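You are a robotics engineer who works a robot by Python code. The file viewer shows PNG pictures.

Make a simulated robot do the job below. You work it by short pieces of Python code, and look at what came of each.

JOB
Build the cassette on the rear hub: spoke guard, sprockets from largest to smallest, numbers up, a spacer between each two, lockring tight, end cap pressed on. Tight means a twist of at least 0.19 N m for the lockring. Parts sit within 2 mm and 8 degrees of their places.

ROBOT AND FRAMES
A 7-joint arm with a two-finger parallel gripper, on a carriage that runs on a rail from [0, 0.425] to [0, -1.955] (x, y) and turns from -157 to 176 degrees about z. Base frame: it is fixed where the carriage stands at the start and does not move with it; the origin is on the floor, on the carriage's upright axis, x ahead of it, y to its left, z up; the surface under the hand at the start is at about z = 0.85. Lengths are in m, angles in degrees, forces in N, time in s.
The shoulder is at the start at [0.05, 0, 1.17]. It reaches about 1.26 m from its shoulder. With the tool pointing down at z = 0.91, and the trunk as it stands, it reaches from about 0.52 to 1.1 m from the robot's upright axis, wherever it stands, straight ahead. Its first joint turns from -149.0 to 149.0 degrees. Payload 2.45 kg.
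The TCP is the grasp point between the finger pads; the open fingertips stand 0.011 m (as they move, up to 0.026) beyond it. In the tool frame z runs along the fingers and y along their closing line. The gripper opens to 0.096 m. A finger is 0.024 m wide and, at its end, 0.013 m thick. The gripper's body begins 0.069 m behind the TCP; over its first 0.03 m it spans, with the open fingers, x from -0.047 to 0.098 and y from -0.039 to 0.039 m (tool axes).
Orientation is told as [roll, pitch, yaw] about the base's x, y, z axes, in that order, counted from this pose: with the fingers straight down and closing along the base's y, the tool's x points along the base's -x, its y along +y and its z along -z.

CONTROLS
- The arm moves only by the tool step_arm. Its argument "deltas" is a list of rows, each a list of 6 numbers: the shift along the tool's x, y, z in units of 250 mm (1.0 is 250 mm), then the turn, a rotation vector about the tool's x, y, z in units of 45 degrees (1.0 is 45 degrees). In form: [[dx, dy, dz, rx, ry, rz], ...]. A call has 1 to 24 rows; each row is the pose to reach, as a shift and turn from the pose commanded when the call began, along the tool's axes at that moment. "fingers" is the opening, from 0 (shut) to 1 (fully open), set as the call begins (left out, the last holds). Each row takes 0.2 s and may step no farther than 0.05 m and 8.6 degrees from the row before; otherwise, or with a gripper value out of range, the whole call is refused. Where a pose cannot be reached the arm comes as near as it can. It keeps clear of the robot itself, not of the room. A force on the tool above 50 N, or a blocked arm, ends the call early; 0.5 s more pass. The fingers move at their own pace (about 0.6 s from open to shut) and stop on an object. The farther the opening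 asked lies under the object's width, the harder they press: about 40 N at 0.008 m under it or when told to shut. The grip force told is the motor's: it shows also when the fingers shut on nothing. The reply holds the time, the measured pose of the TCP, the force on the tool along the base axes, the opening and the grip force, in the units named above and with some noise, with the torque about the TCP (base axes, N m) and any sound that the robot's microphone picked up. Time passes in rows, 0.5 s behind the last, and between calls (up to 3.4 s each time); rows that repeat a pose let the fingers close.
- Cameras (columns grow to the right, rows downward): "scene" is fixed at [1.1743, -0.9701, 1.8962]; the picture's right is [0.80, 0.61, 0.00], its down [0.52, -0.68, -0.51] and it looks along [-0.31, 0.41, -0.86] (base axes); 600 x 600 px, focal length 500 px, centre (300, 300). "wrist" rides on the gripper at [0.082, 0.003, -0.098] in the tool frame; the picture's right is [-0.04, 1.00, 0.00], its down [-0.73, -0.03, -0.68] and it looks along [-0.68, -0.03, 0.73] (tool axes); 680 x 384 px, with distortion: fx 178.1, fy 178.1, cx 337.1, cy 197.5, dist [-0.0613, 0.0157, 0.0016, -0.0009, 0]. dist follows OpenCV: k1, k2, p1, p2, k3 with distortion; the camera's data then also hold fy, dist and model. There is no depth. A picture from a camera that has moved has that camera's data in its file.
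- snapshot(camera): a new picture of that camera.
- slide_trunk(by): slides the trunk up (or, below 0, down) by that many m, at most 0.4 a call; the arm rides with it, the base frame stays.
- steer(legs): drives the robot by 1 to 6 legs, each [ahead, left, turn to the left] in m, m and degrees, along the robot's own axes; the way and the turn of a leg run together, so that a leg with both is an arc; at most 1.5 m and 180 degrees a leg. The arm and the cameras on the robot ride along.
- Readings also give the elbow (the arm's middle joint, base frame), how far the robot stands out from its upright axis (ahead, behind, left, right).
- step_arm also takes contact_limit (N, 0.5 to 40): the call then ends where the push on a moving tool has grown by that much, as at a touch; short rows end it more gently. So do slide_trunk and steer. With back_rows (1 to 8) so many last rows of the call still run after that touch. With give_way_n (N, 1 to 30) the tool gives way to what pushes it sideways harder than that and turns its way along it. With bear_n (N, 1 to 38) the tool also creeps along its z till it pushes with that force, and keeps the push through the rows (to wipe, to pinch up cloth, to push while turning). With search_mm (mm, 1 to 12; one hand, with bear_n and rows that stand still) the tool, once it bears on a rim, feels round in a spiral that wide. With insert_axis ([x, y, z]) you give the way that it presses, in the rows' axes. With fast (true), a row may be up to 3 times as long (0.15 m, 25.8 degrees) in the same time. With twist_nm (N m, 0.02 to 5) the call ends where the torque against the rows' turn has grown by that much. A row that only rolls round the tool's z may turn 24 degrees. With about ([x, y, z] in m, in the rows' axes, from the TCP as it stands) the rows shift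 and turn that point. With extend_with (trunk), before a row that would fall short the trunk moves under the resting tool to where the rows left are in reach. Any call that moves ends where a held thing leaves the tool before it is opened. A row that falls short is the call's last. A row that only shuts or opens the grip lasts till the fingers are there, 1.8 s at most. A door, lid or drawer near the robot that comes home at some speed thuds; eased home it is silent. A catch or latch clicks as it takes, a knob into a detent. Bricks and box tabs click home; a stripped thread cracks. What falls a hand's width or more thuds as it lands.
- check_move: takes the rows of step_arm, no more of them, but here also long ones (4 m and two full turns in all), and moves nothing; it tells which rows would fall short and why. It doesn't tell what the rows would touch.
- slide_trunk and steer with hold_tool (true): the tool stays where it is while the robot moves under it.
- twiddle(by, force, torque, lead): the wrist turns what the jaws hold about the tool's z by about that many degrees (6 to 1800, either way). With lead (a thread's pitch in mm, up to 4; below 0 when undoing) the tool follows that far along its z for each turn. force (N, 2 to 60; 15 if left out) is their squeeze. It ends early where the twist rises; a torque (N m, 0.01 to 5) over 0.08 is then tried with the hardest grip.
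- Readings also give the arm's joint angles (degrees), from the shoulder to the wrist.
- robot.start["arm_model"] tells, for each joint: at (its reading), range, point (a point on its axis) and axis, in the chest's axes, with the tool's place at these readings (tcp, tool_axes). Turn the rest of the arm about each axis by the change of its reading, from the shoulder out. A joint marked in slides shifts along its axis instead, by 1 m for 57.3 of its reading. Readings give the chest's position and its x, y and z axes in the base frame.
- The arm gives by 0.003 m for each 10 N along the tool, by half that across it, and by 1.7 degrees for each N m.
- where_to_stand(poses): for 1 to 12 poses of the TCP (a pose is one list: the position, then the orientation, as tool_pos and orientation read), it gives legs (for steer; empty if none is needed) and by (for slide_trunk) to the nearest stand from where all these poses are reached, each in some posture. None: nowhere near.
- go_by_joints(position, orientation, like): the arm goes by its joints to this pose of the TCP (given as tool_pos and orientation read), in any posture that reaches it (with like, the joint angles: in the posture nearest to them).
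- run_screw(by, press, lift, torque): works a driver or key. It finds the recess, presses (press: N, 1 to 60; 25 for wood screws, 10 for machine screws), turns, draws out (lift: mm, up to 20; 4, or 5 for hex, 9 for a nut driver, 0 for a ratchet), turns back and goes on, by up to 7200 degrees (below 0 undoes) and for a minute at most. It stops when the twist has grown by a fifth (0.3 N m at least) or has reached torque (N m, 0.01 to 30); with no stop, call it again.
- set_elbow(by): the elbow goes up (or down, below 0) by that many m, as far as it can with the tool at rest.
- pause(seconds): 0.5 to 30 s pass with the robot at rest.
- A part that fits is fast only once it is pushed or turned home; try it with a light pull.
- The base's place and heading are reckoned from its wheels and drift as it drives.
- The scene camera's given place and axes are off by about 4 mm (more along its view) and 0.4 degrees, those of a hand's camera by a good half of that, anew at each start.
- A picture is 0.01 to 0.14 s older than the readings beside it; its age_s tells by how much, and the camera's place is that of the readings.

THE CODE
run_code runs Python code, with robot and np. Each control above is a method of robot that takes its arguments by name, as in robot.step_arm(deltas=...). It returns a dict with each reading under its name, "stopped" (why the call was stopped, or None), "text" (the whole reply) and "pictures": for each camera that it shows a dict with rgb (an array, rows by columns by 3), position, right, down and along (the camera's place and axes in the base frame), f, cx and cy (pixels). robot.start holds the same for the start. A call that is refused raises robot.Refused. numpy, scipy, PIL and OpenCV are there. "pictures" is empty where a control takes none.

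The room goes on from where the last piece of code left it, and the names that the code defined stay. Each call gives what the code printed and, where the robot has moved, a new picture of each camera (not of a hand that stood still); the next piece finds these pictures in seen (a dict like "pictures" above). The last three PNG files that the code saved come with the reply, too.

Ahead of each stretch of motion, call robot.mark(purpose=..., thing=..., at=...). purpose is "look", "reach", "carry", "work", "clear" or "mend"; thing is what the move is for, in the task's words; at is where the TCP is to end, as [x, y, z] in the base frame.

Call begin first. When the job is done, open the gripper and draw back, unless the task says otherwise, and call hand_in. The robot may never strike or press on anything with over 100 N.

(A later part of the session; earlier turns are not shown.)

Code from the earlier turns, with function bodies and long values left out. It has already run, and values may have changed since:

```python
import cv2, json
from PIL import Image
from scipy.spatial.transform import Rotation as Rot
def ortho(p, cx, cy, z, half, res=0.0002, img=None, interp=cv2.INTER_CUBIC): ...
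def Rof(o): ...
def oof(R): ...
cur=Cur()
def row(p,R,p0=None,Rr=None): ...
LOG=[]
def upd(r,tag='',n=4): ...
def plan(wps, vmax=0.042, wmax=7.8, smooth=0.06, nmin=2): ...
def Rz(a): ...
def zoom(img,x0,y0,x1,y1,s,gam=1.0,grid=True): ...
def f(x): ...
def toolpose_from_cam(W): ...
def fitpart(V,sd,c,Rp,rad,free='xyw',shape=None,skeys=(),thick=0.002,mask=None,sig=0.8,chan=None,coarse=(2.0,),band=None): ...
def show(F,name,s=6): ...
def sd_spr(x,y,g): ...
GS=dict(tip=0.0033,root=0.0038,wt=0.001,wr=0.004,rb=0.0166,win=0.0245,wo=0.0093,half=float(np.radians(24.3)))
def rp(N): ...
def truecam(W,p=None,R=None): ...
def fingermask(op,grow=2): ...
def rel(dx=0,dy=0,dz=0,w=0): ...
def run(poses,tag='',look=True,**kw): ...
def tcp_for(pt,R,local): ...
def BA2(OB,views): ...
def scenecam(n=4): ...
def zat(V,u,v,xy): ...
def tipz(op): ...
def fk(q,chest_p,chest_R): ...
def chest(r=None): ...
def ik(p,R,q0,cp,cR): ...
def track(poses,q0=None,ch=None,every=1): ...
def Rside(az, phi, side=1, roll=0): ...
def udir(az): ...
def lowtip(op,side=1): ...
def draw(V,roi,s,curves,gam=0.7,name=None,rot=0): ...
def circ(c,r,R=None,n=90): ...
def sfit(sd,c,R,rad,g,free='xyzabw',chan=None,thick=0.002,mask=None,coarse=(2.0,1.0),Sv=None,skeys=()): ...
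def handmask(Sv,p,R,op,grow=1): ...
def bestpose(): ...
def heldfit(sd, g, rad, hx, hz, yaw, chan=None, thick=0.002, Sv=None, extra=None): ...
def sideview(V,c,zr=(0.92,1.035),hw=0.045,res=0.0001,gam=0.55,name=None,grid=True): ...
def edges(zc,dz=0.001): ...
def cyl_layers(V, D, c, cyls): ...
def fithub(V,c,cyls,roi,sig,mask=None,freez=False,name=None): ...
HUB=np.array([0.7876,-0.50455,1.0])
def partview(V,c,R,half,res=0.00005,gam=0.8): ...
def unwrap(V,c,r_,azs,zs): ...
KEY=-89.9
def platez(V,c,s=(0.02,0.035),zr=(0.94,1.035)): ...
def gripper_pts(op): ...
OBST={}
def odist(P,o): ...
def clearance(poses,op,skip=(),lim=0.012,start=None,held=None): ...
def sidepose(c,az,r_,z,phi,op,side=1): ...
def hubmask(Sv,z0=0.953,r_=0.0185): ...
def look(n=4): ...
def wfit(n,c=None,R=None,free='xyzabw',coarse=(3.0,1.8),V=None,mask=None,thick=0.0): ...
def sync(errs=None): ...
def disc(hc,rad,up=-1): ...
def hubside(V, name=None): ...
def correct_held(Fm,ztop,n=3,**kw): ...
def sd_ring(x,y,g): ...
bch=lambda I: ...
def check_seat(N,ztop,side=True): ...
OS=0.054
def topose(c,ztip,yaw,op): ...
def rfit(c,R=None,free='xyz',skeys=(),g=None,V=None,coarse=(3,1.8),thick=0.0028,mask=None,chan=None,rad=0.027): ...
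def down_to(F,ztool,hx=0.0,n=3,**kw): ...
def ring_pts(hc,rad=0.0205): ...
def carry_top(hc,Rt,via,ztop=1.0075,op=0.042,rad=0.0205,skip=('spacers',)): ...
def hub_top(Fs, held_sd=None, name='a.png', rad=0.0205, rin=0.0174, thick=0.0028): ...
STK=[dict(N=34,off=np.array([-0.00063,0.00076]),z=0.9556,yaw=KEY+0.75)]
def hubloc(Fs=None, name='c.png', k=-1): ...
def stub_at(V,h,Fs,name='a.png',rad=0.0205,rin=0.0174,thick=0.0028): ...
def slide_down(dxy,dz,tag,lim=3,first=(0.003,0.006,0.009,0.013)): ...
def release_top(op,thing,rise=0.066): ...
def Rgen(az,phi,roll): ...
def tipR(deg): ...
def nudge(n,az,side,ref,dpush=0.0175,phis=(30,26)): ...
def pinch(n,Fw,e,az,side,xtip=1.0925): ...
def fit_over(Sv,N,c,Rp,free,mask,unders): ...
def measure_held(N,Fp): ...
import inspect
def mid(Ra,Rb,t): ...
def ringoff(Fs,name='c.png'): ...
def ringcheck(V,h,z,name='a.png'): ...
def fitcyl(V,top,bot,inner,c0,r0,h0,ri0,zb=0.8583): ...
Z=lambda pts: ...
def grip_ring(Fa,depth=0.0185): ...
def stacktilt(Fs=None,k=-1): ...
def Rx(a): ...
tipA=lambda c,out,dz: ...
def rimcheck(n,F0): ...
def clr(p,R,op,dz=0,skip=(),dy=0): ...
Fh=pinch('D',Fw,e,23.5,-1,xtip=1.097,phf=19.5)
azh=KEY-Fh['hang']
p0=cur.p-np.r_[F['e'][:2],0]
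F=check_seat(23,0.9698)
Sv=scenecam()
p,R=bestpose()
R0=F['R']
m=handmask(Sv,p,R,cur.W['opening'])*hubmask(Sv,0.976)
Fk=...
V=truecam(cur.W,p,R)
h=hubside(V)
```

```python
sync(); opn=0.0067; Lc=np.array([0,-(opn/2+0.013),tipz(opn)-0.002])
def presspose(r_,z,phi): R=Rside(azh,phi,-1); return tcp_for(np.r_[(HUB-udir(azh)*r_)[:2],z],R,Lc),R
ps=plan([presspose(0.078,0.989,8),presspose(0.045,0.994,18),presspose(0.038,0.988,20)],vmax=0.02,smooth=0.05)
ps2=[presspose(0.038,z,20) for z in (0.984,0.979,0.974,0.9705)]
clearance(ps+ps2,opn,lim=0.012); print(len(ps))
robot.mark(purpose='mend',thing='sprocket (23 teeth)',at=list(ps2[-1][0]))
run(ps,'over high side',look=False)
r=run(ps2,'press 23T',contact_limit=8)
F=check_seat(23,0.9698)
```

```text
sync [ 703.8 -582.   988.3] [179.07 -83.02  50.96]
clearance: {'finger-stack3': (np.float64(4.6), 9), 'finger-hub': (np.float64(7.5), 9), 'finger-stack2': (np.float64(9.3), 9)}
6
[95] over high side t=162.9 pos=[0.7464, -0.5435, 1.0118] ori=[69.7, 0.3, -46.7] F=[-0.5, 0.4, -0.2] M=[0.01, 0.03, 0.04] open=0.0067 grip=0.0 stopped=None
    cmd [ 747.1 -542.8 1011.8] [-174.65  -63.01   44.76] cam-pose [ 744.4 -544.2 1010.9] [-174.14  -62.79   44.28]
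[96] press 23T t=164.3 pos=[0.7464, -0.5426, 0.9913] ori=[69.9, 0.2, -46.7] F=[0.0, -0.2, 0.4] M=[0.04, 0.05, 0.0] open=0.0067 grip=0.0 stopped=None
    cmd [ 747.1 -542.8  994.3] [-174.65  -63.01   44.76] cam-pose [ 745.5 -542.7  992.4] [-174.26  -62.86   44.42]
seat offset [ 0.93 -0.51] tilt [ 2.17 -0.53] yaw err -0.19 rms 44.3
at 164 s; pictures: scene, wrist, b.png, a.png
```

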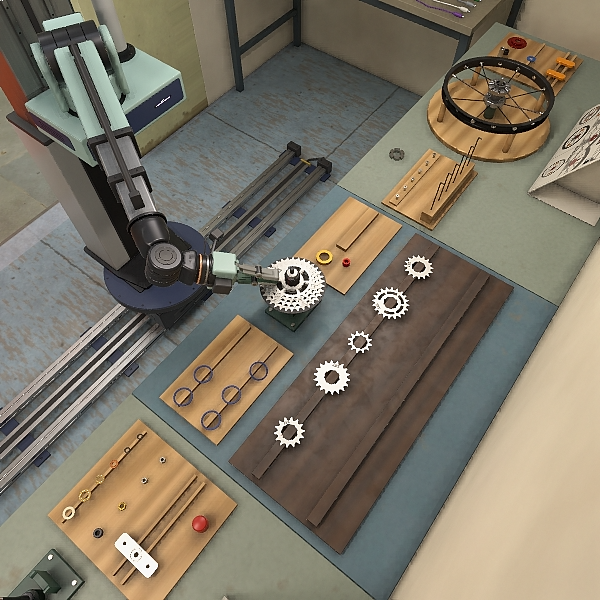

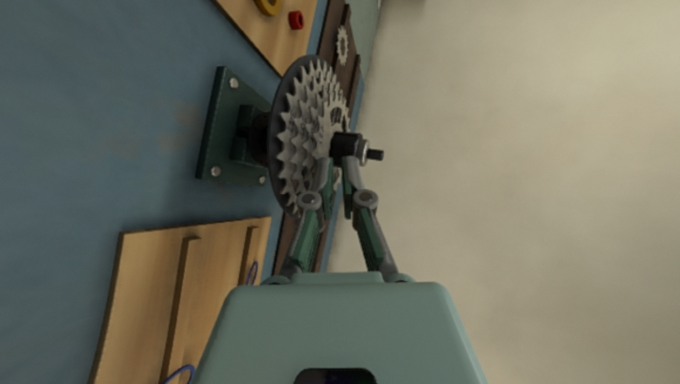

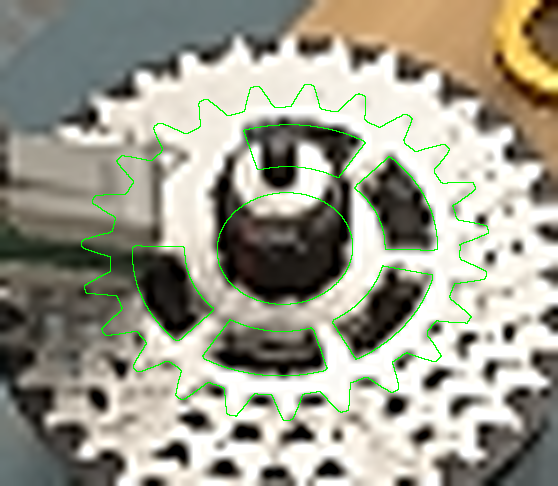

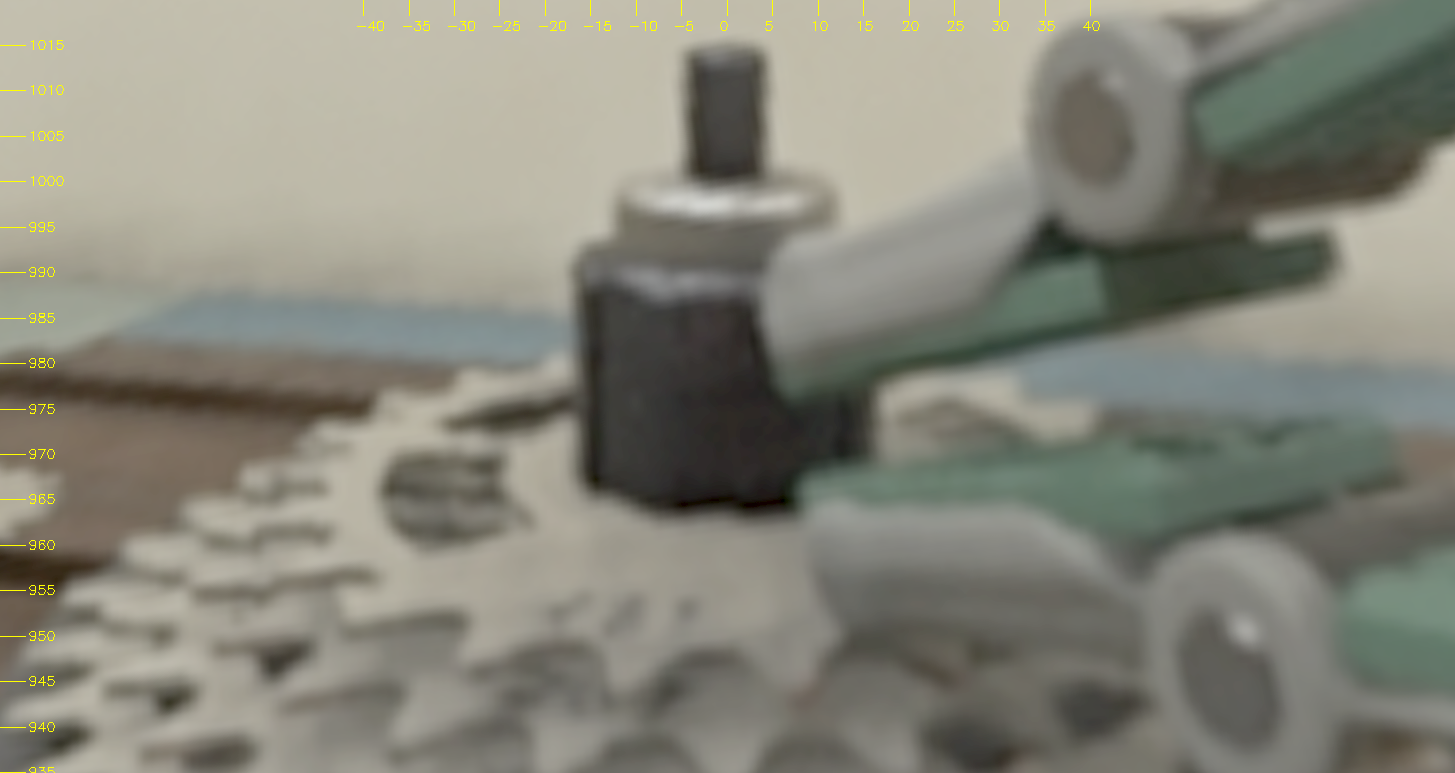

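```python
OBST['stack4']=('c',HUB[:2],0.050,0.965,0.970)
cf=np.array([0.8350,-0.6880,0.8691]); Rf=Rot.from_euler('y',23.8,degrees=True).as_matrix()
a=topose(cf+[0.005,0,0],0.889,0,OS)
ps=plan([(cur.p+[-0.008,-0.02,0.022],mid(cur.R,a[1],0.14)),(np.array([0.785,-0.635,1.015]),mid(cur.R,a[1],0.55)),(a[0]+[-0.006,0.003,0.035],mid(cur.R,a[1],0.94)),a],smooth=0.05)
clearance(ps[:3],0.007,lim=0.02); clearance(ps[3:],OS,start=ps[2],lim=0.025); print(len(ps),[(p_*1000).round(0) for p_,R_ in ps[:4]]); q=track(ps,every=4)
robot.mark(purpose='reach',thing='spacer',at=list(a[0]-[0,0,0.026]))
run(ps[:3],'lift off')
F=check_seat(23,0.9698,side=False)
V=truecam(cur.W); c_=np.r_[HUB[:2],0.9698]
Fq=fitpart(V,sd_spr,c_,Rz(KEY),rp(23)+0.01,'xyzabw',dict(GS,N=23),(),thick=0,sig=0.9,coarse=(2.5,1.6),mask=fingermask(V['opening'])); print((Fq['c']-c_)*1000,Fq['ori']); show(Fq,'a.png',8)
```

```text
clearance: {'finger-stack4': (np.float64(0.3), 0), 'finger-stack3': (np.float64(5.1), 0), 'finger-hub': (np.float64(8.1), 0), 'finger-stack2': (np.float64(9.8), 0), 'finger-stack': (np.float64(14.3), 0), 'finger-guard': (np.float64(18.3), 0)}
clearance: {'arm-table': (np.float64(-207.6), 18), 'wrist-table': (np.float64(-193.9), 18), 'arm-board3': (np.float64(-140.4), 17), 'arm-spacers': (np.float64(-124.0), 16), 'wrist-board3': (np.float64(-85.5), 13), 'body-table': (np.float64(-70.8), 18), 'cam-table': (np.float64(-69.7), 18), 'wrist-spacers': (np.float64(-69.0), 18), 'body-board3': (np.float64(-68.3), 18), 'body-spacers': (np.float64(-67.2), 18), 'cam-board3': (np.float64(-53.5), 17), 'cam-spacers': (np.float64(-46.4), 17), 'link-spacers': (np.float64(-26.0), 18), 'link-table': (np.float64(-12.6), 18), 'link-board3': (np.float64(-10.3), 18), 'finger-stack3': (np.float64(2.0), 0), 'finger-stack2':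 (np.float64(5.4), 0), 'finger-stack4': (np.float64(7.9), 0), 'finger-stack': (np.float64(9.9), 0), 'knuckle-spacers': (np.float64(12.6), 18), 'finger-guard': (np.float64(13.9), 0), 'knuckle-board3': (np.float64(20.1), 18), 'finger-spacers': (np.float64(20.6), 18), 'knuckle-table': (np.float64(24.4), 18)}
22 [array([ 746., -545.,  997.]), array([ 744., -551., 1003.]), array([ 741., -558., 1011.]), array([ 742., -566., 1016.])]
0 [ 0.746 -0.545  0.997] [ 27.  81.   5.   5.  73. -71.  -1.] wrist [ 0.603 -0.691  1.068]
4 [ 0.746 -0.574  1.016] [ 30.  80.   7.   7.  83. -94.  13.] wrist [ 0.653 -0.768  1.04 ]
8 [ 0.768 -0.609  1.015] [  31.   76.   10.   10.   99. -112.   32.] wrist [ 0.724 -0.815  0.966]
12 [ 0.791 -0.641  1.007] [  29.   71.   12.   12.  121. -122.   56.] wrist [ 0.78  -0.817  0.88 ]
16 [ 0.816 -0.666  0.973] [  25.   66.   13.   13.  146. -123.   82.] wrist [ 0.811 -0.777  0.787]
20 [ 0.838 -0.687  0.923] [  22.   61.   14.   14.  169. -116.  106.] wrist [ 0.815 -0.719  0.71 ]
21 [ 0.84  -0.688  0.913] [  21.   60.   14.   14.  170. -115.  108.] wrist [ 0.814 -0.713  0.7  ]
[97] lift off t=165.4 pos=[0.74, -0.5606, 1.0097] ori=[75.6, 13.3, -38.1] F=[-0.4, 0.5, -0.1] M=[-0.01, 0.02, -0.01] open=0.0067 grip=0.0 stopped=None
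    cmd [ 741.2 -558.  1010.8] [-142.13  -65.55   23.13] cam-pose [ 739.4 -559.  1009.9] [-141.9   -65.29   23.09]
seat offset [ 0.99 -0.6 ] tilt [ 2.47 -0.6 ] yaw err -0.13 rms 44.7
[0.0021 1.6287 0.0016] [ -0.1079   0.5265 -89.6132]
at 165 s; pictures: scene, wrist, b.png, a.png
```

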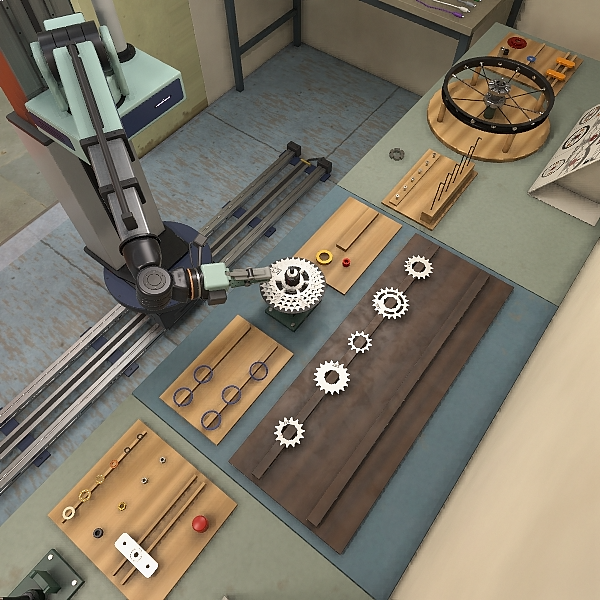

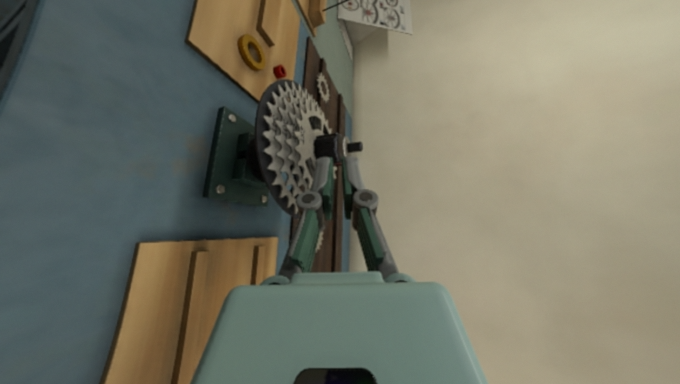

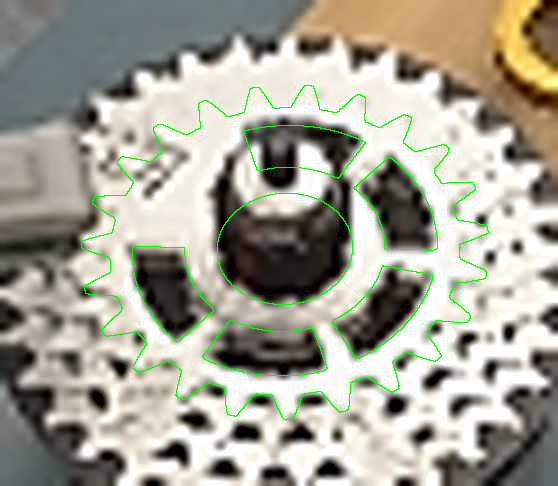

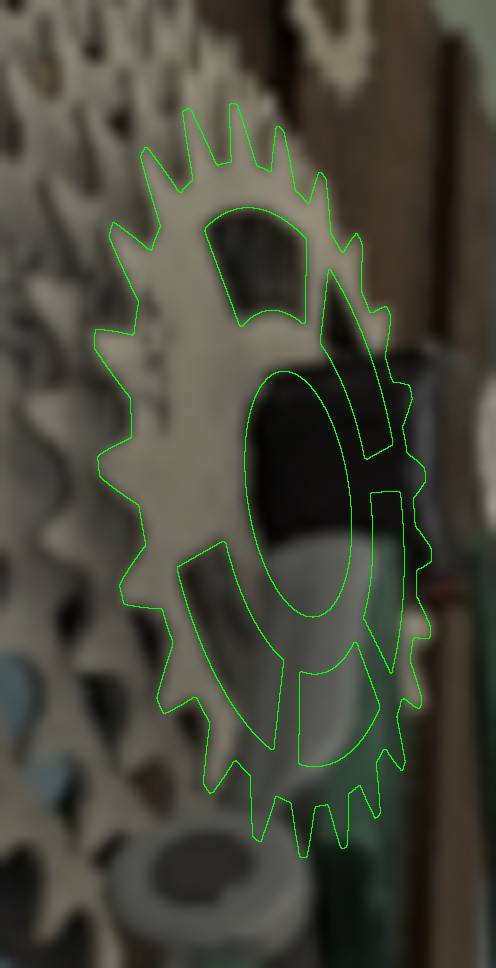

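```python
import types,dis
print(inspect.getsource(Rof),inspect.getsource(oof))
used={}
def names(co):
    s=set(i.argval for i in dis.get_instructions(co) if i.opname=='LOAD_GLOBAL')
    for k in co.co_consts:
        if isinstance(k,types.CodeType): s|=names(k)
    return s
for k_,f_ in list(globals().items()):
    if isinstance(f_,types.FunctionType) and f_.__globals__ is globals():
        for n_ in names(f_.__code__):
            if n_ in globals() and not callable(globals()[n_]) and not isinstance(globals()[n_],types.ModuleType): used.setdefault(n_,[]).append(k_)
for n_,fs_ in sorted(used.items()): print(n_,fs_[:8])
```

```text
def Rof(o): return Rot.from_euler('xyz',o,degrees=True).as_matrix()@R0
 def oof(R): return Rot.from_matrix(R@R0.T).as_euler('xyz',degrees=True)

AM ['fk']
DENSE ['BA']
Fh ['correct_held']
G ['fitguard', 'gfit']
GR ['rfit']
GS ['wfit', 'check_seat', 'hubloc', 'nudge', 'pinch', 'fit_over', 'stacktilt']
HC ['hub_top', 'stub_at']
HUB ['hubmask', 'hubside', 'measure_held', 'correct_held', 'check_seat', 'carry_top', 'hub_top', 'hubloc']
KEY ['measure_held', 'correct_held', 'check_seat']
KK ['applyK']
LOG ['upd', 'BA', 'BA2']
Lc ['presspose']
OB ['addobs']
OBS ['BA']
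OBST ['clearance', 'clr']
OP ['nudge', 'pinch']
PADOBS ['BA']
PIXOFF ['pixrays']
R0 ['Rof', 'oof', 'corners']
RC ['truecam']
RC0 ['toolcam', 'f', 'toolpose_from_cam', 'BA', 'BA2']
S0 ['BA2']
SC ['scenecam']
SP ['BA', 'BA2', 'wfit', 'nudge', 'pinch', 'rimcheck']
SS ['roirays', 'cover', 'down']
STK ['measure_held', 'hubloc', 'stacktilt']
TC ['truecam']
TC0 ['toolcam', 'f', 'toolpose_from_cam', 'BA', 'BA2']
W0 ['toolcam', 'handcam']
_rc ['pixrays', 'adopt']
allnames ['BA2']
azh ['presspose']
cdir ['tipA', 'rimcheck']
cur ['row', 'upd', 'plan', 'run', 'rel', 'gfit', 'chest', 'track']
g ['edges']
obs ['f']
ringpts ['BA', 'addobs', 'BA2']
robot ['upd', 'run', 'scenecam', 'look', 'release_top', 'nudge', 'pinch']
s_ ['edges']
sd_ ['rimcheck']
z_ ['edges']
at 165 s; pictures: none, as the robot has not moved
```

```python
Rbad=R0.copy(); R0=np.diag([-1.,1,-1])
for w_ in LOG[95:]: w_['R']=w_['R']@Rbad.T@R0
cur.mR=Rof(cur.r['orientation']); print(oof(cur.R),oof(cur.mR),oof(cur.W['R']),oof(toolpose_from_cam(cur.W)[1]), np.abs(LOG[83]['R']-Rof([4.1,-10.5,-39.0])).max())
STK.append(dict(N=23,off=np.array([0.0005,-0.0002]),z=0.9698,yaw=-89.7))
a=topose(cf+[0.005,0,0],0.889,0,OS)
ps=plan([(cur.p+[0.0,-0.04,0.012],mid(cur.R,a[1],0.2)),(np.array([0.785,-0.655,1.0]),mid(cur.R,a[1],0.6)),(a[0]+[-0.006,0.002,0.035],mid(cur.R,a[1],0.94)),a],smooth=0.05)
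clearance(ps,OS,lim=0.025); clearance(ps[:2],0.007,lim=0.025); print(len(ps),[(p_*1000).round(0) for p_,R_ in ps[:4]]); q=track(ps,every=4)
print(robot.check_move(deltas=[row(p,R) for p,R in ps])['text'])
```

```text
[ 75.6983  12.9981 -38.1464] [ 75.6  13.3 -38.1] [ 75.6  13.3 -38.1] [ 75.5153  13.2061 -38.0188] 0.0
clearance: {'finger-stack3': (np.float64(2.6), 0), 'finger-stack2': (np.float64(4.3), 0), 'finger-stack4': (np.float64(8.6), 0), 'finger-stack': (np.float64(8.8), 0), 'finger-guard': (np.float64(12.8), 0), 'finger-spacers': (np.float64(15.0), 13)}
clearance: {'finger-stack4': (np.float64(16.4), 0), 'finger-stack3': (np.float64(21.2), 0)}
14 [array([ 741., -564., 1013.]), array([ 741., -577., 1016.]), array([ 742., -593., 1020.]), array([ 748., -606., 1019.])]
0 [ 0.741 -0.564  1.013] [ 29.  82.   6.   6.  75. -84.   5.] wrist [ 0.625 -0.737  1.072]
4 [ 0.757 -0.618  1.015] [ 29.  89.   8.   8.  51. -93.  -0.] wrist [ 0.686 -0.77   1.152]
8 [ 0.795 -0.662  0.989] [ 25.  91.  10.  10.  25. -94. -11.] wrist [ 0.767 -0.751  1.184]
12 [ 0.837 -0.687  0.926] [ 20.  88.  11.  11.   2. -88. -19.] wrist [ 0.836 -0.694  1.142]
13 [ 0.84  -0.688  0.913] [ 19.  87.  11.  11.   0. -87. -20.] wrist [ 0.84  -0.688  1.13 ]
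every row is in reach
at 165 s; pictures: scene, wrist
```

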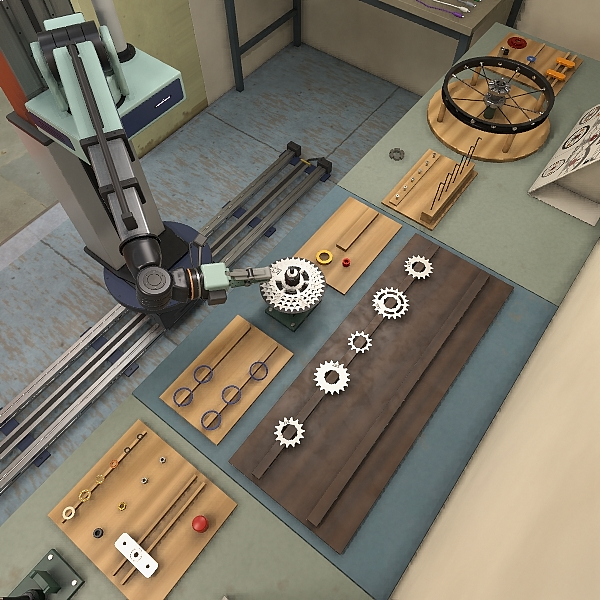

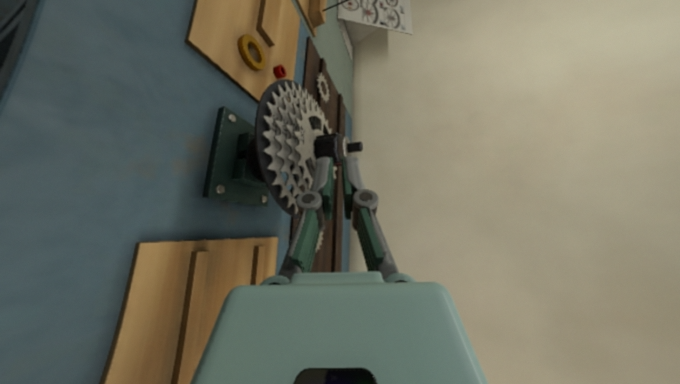

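```python
robot.mark(purpose='reach',thing='spacer',at=list(a[0]-[0,0,0.026]))
r=run(ps,'to spacer f2',fingers=0.050/0.096)
Fa=rfit(cf,Rf,free='xyzab'); show(Fa,'a.png',8)
V=truecam(cur.W); dzv=Fa['c'][2]-0.8691
im=ortho(V,Fa['c'][0],Fa['c'][1],0.8703+dzv,(0.03,0.05),0.0001); im=(255*(im/255.)**0.6).astype(np.uint8).copy()
for k_ in range(-30,31,5): cv2.line(im,(0,300-k_*10),(15,300-k_*10),(255,255,0),1); cv2.putText(im,str(k_),(18,304-k_*10),0,0.4,(255,255,0),1)
Image.fromarray(im).save('b.png')
```

```text
[98] to spacer f2 t=168.6 pos=[0.8404, -0.6894, 0.9114] ori=[0.2, 0.3, 0.2] F=[0.1, 0.6, -0.4] M=[-0.02, -0.01, 0.02] open=0.0501 grip=0.1 stopped=None
    cmd [ 840.  -688.   913.2] [-0.  0.  0.] cam-pose [ 841.  -687.8  909.8] [0.2  0.35 0.18]
 [ 833.06 -686.81  869.39] [ 0.01 23.5   0.  ] rms 2.51 {'ro': 20.5, 'ri': 17.4}
   in hand [ 7.69  0.88 40.45]
at 169 s; pictures: scene, wrist, a.png, b.png
```

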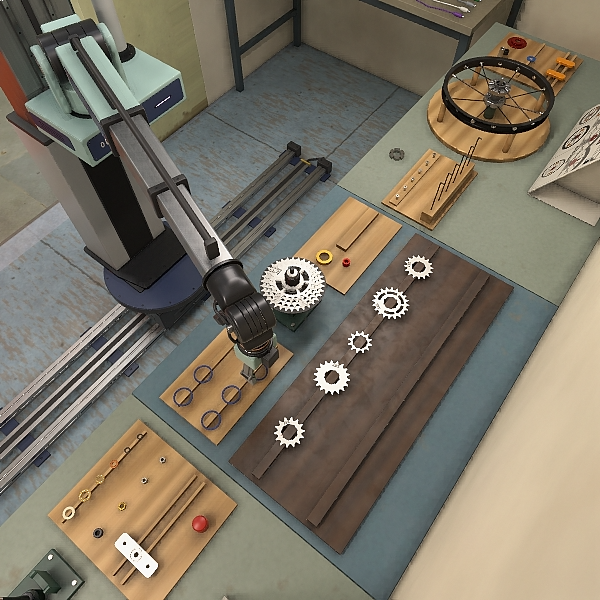

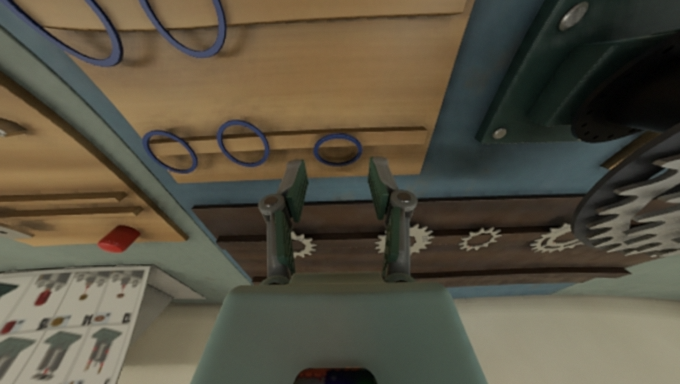

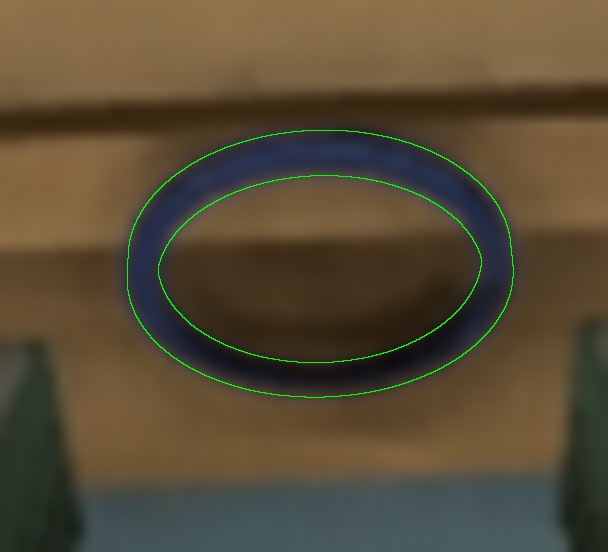

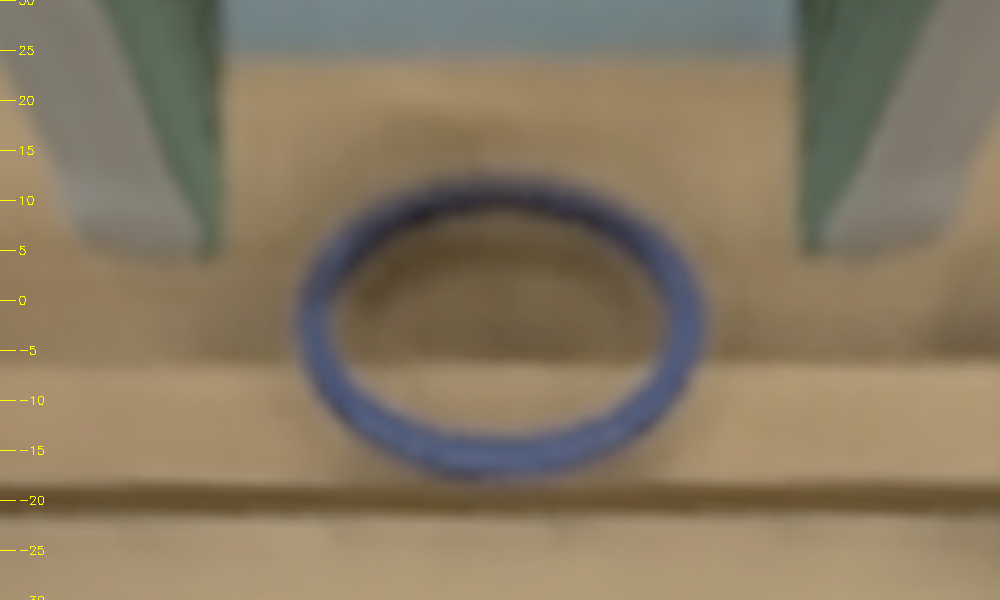

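```python
r=down_to(Fa,0.018,hx=0.0070,n=4,contact_limit=6)
V=truecam(cur.W); F_=rfit(V['tp']+V['tR']@[0.007,0,0.018],Rf,free='xyzab'); show(F_,'b.png',8)
if not r['stopped'] and F_['hc'][2]<0.0198 and F_['hc'][0]<0.0082:
    r=run([rel()],'grip',fingers=0.036/0.096)
    V=truecam(cur.W); Fs=rfit(F_['c'],F_['R'],free='xyzab'); show(Fs,'a.png',8)
```

```text
[99] down round part t=170.4 pos=[0.8391, -0.6882, 0.8917] ori=[0.1, 0.3, 0.2] F=[-0.5, 0.3, 1.4] M=[-0.07, -0.04, 0.04] open=0.0501 grip=0.1 stopped=stopped in row 4: the force on the tool changed by as much as was asked; the commanded pose now lies on the row's line, as far along as the tool got
    cmd [ 839.3 -687.1  891.7] [-0.  0.  0.] cam-pose [ 838.2 -687.5  891.8] [0.1  0.41 0.19]
 [ 832.95 -687.47  867.38] [-0.06 23.05 -0.03] rms 2.83 {'ro': 20.5, 'ri': 17.4}
   in hand [ 5.08 -0.04 24.46]
at 170 s; pictures: scene, wrist, b.png
```

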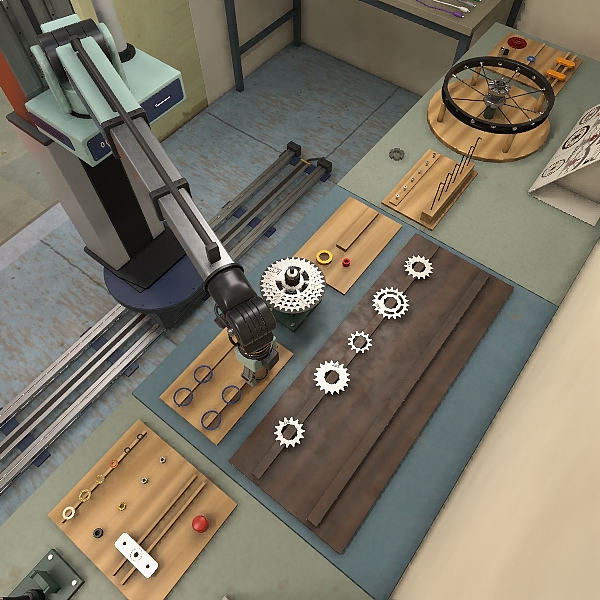

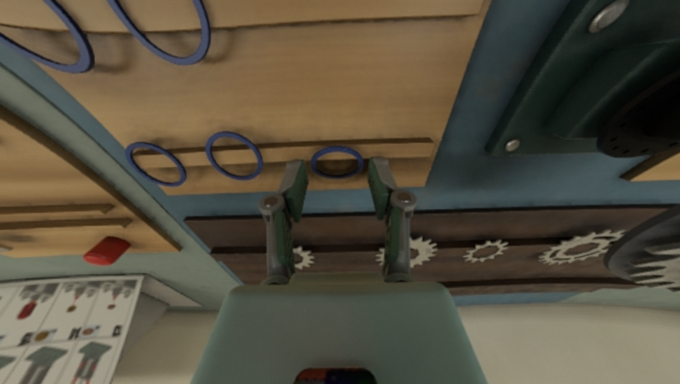

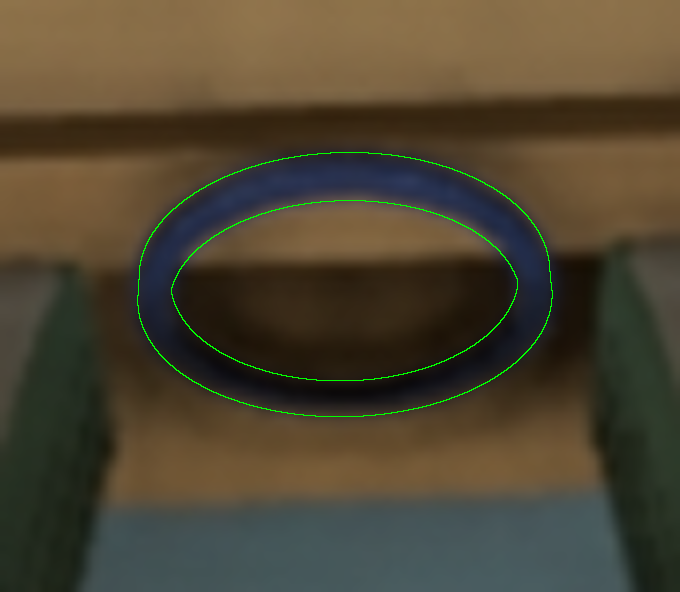

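```python
r=run([rel(-2.4,0,-0.5),rel(-2.4,0,2.5),rel(-2.4,0,6.2)],'beside rail',contact_limit=6)
V=truecam(cur.W); F_=rfit(V['tp']+V['tR']@[0.007,0,0.018],Rf,free='xyzab'); show(F_,'b.png',8)
if not r['stopped'] and F_['hc'][2]<0.0198 and F_['hc'][0]<0.0086:
    r=run([rel()],'grip',fingers=0.036/0.096)
    V=truecam(cur.W); Fs=rfit(F_['c'],F_['R'],free='xyzab'); show(Fs,'a.png',8)
```

```text
[100] beside rail t=171.7 pos=[0.8416, -0.6888, 0.8932] ori=[0.1, 0.3, 0.2] F=[0.6, -0.3, 0.8] M=[-0.06, 0.01, -0.01] open=0.0501 grip=0.3 stopped=stopped in row 3: the force on the tool changed by as much as was asked; the commanded pose now lies on the row's line, as far along as the tool got
    cmd [ 841.7 -687.1  892.2] [-0.  0.  0.] cam-pose [ 841.7 -686.9  892.9] [0.11 0.48 0.23]
 [ 832.58 -686.77  878.63] [-0.17  8.68 -0.05] rms 3.90 {'ro': 20.5, 'ri': 17.4}
   in hand [ 8.99  0.13 14.36]
at 172 s; pictures: scene, wrist, b.png
```

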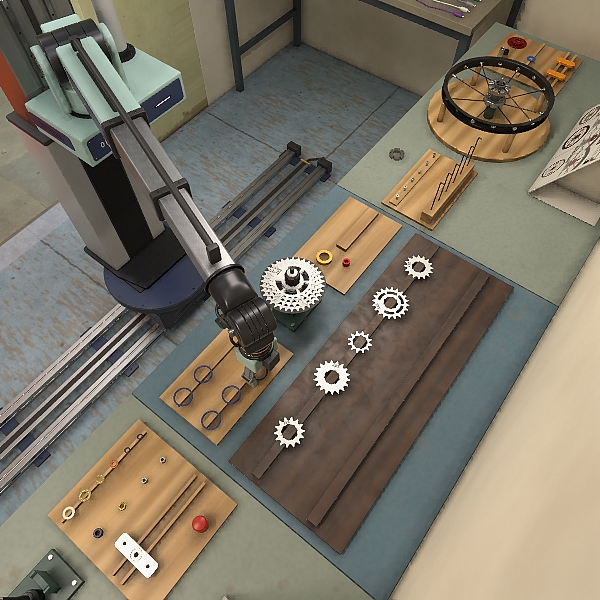

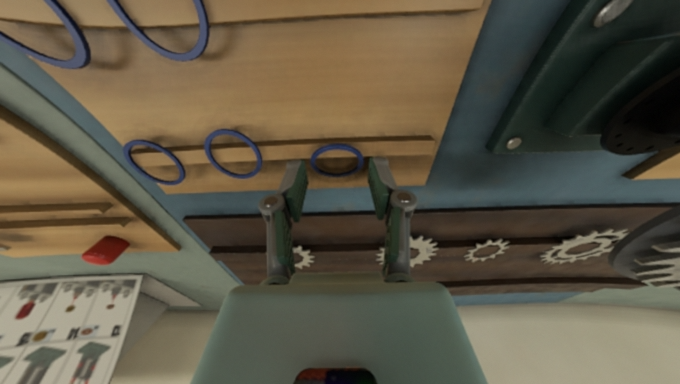

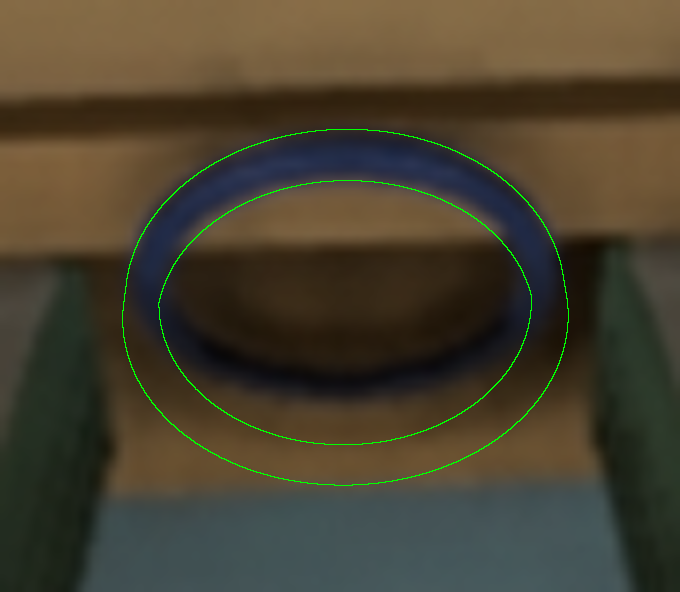

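```python
for i in (99,100):
    V=truecam(LOG[i]); F_=rfit(np.array([0.833,-0.687,0.8685]),Rf,free='xyz',V=V)
ims=[]
for i in (99,100):
    V=truecam(LOG[i]); cur_=[]
    for s_ in (-1,1):
        for zt_ in (tipz(0.05),):
            P_=np.array([[0.012,s_*0.025,zt_],[0.012,s_*0.038,zt_],[-0.012,s_*0.038,zt_],[-0.012,s_*0.025,zt_],[0.012,s_*0.025,zt_]]); cur_.append((V['tp']+P_@V['tR'].T,(0,255,0)))
    ims.append(draw(V,(275,135,400,195),10,cur_,gam=0.55))
Image.fromarray(np.vstack(ims)).save('a.png')
Sv=scenecam(); Image.fromarray(zoom(Sv['rgb'],225,340,295,400,12,0.7)).save('b.png')
```

```text
[ 832.16 -687.43  868.68] [ 0.  23.8  0. ] rms 2.91 {'ro': 20.5, 'ri': 17.4}
   in hand [ 5.88  0.   23.18]
 [ 833.68 -686.85  870.13] [ 0.  23.8  0. ] rms 2.76 {'ro': 20.5, 'ri': 17.4}
   in hand [ 7.82  0.03 22.85]
at 172 s; pictures: a.png, b.png
```

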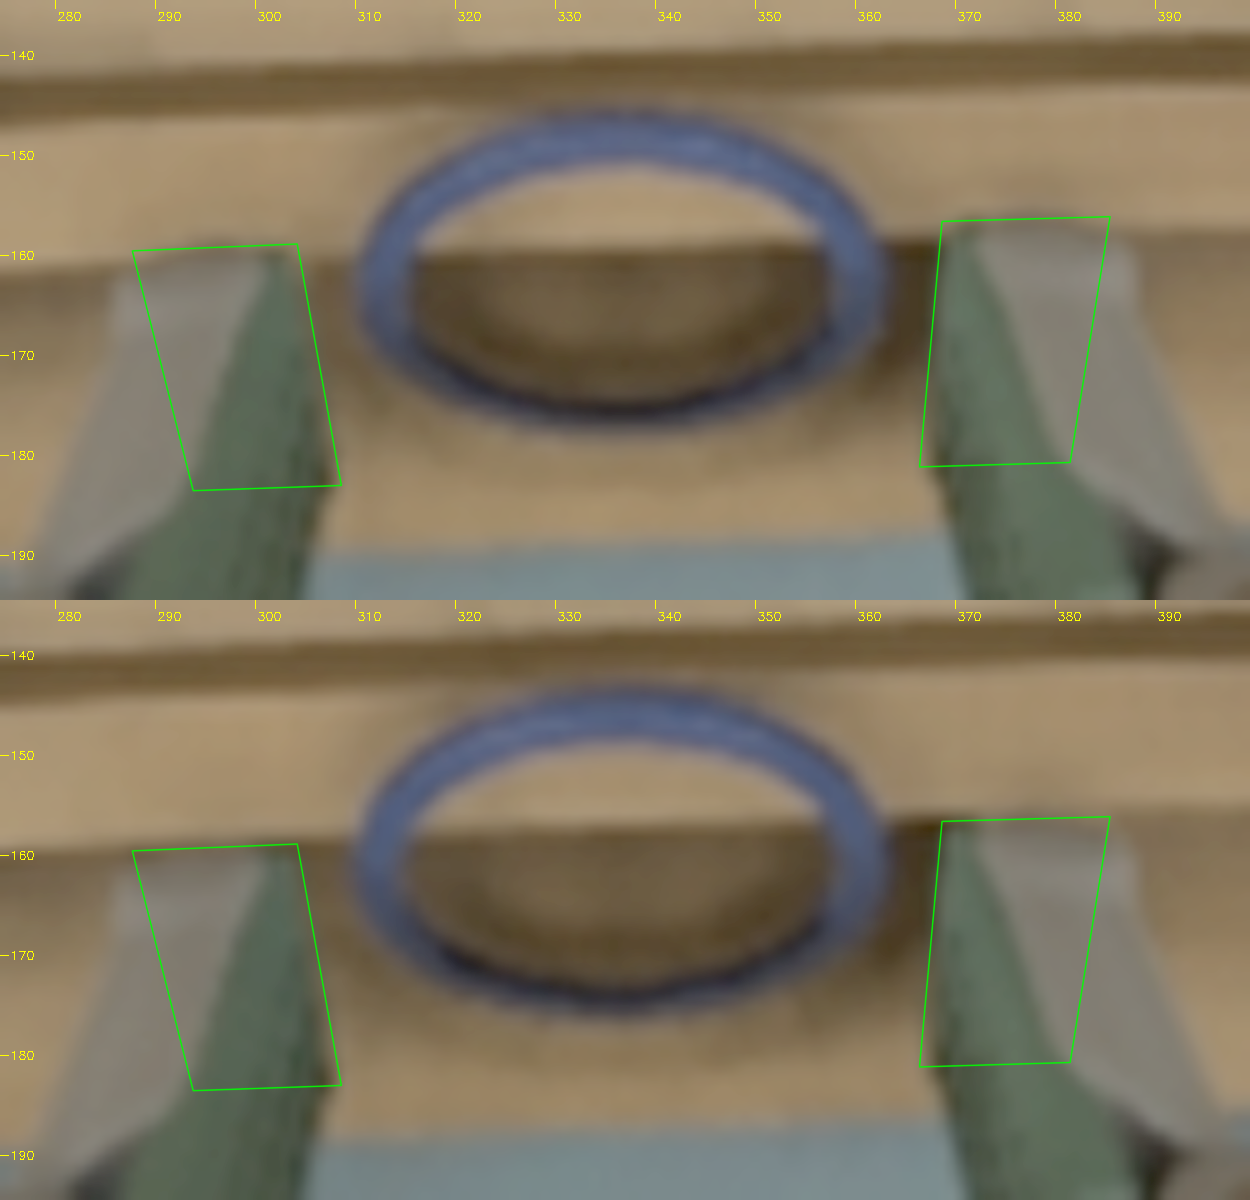

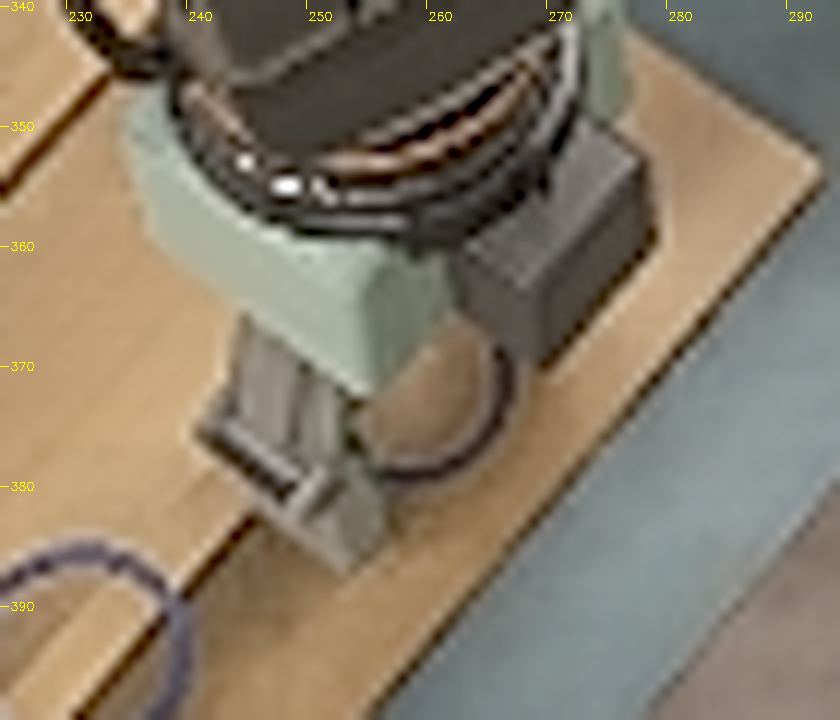

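```python
r=run([rel(-1.7,0,-0.7),rel(-1.8,0,2.0),rel(-1.8,0,4.8)],'beside rail',contact_limit=6)
V=truecam(cur.W); F_=rfit(np.array([0.833,-0.687,0.869]),Rf,free='xyz',V=V); show(F_,'b.png',8)
if not r['stopped'] and F_['hc'][2]<0.0198 and F_['hc'][0]<0.0115:
    r=run([rel()],'grip',fingers=0.036/0.096)
    V=truecam(cur.W); Fs=rfit(F_['c'],F_['R'],free='xyzab'); show(Fs,'a.png',8)
```

```text
[101] beside rail t=172.8 pos=[0.8436, -0.6885, 0.8865] ori=[0.2, 0.3, 0.2] F=[0.1, 0.4, -0.1] M=[0.04, 0.03, 0.02] open=0.0501 grip=0.1 stopped=None
    cmd [ 843.5 -687.1  887.4] [-0.  0.  0.] cam-pose [ 842.9 -687.9  886.2] [0.13 0.35 0.18]
 [ 832.57 -688.33  869.58] [ 0.  23.8  0. ] rms 3.01 {'ro': 20.5, 'ri': 17.4}
   in hand [10.24 -0.42 16.69]
[102] grip t=173.3 pos=[0.842, -0.6887, 0.8853] ori=[0.2, 0.3, 0.2] F=[0.4, 0.6, -0.1] M=[-0.01, 0.02, 0.01] open=0.039 grip=9.2 stopped=None
    ['mean force: [0.14, -0.39, 0.31]']
    cmd [ 843.5 -687.1  887.4] [-0.  0.  0.] cam-pose [ 842.2 -687.7  886.5] [0.1  0.41 0.29]
 [ 834.85 -687.73  866.86] [-2.   22.49 -0.79] rms 2.67 {'ro': 20.5, 'ri': 17.4}
   in hand [ 7.22  0.   19.71]
at 173 s; pictures: scene, wrist, b.png, a.png
```

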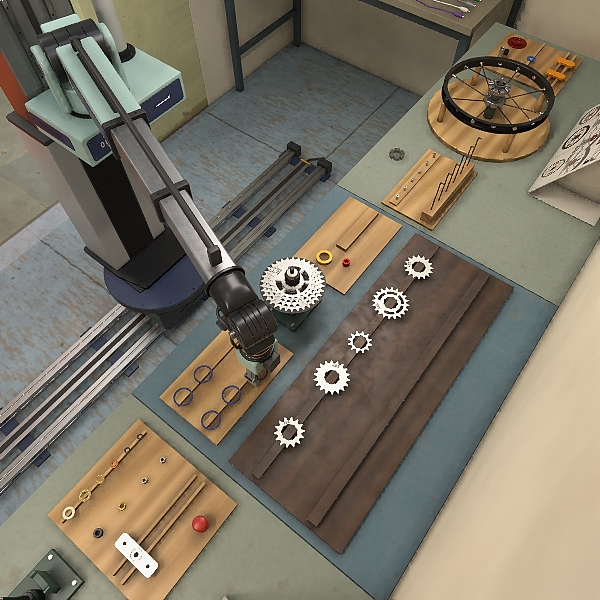

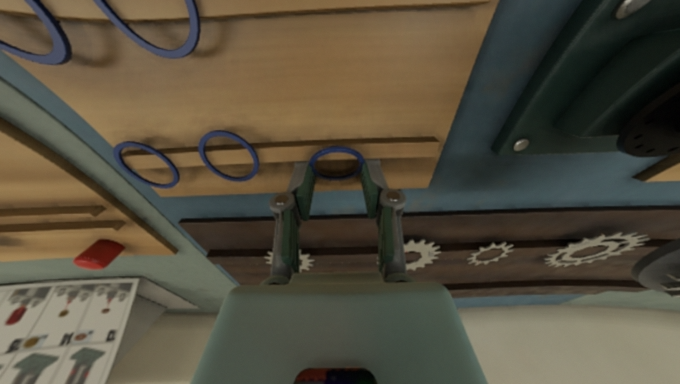

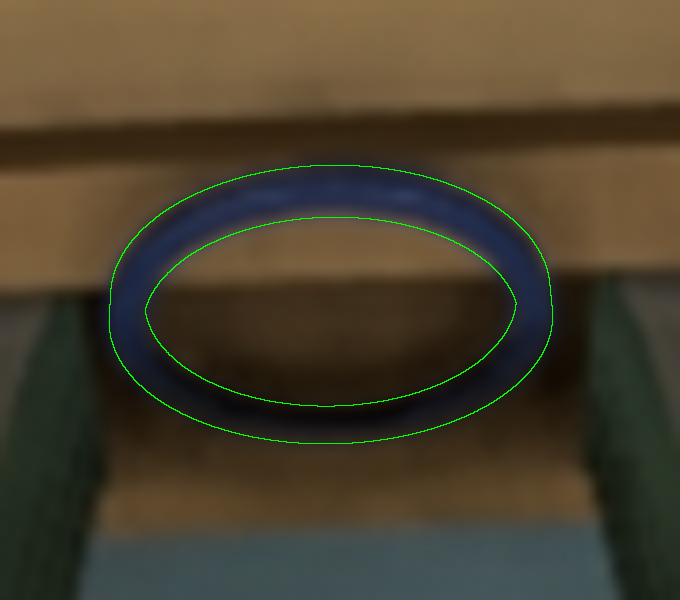

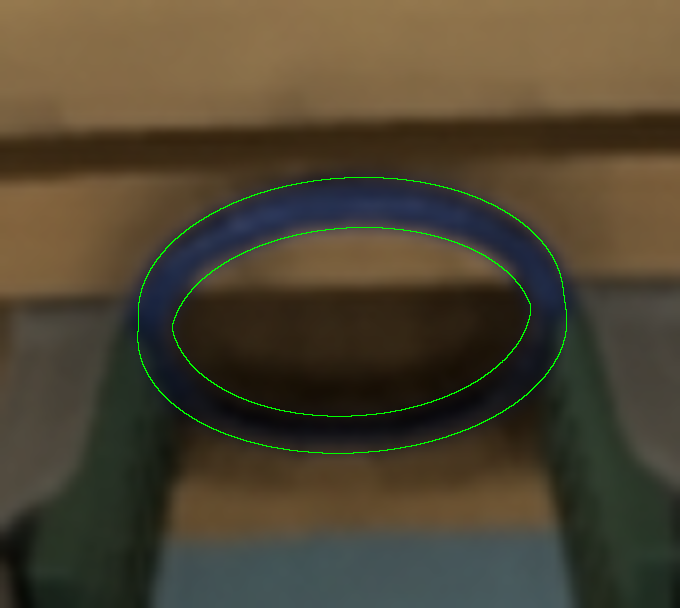

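```python
r=robot.pause(seconds=1.5); print(r['opening'],r['grip_force'],r['wrist_force']); W_=upd(r,'wait')
V=truecam(cur.W); F_=rfit(np.array([0.833,-0.688,0.869]),Rf,free='xyz',V=V)
Image.fromarray(np.vstack([zoom(LOG[i]['rgb'],290,135,390,195,11,0.55) for i in (101,len(LOG)-1)])).save('a.png')
```

```text
0.039 9.5 [-0.2, -0.6, -0.1]
[103] wait t=174.8 pos=[0.8422, -0.6885, 0.8853] ori=[0.2, 0.3, 0.2] F=[-0.2, -0.6, -0.1] M=[0.01, 0.01, 0.01] open=0.039 grip=9.5 stopped=None
 [ 833.79 -687.23  868.77] [ 0.  23.8  0. ] rms 2.84 {'ro': 20.5, 'ri': 17.4}
   in hand [ 8.49  0.33 17.8 ]
at 175 s; pictures: scene, wrist, a.png
```

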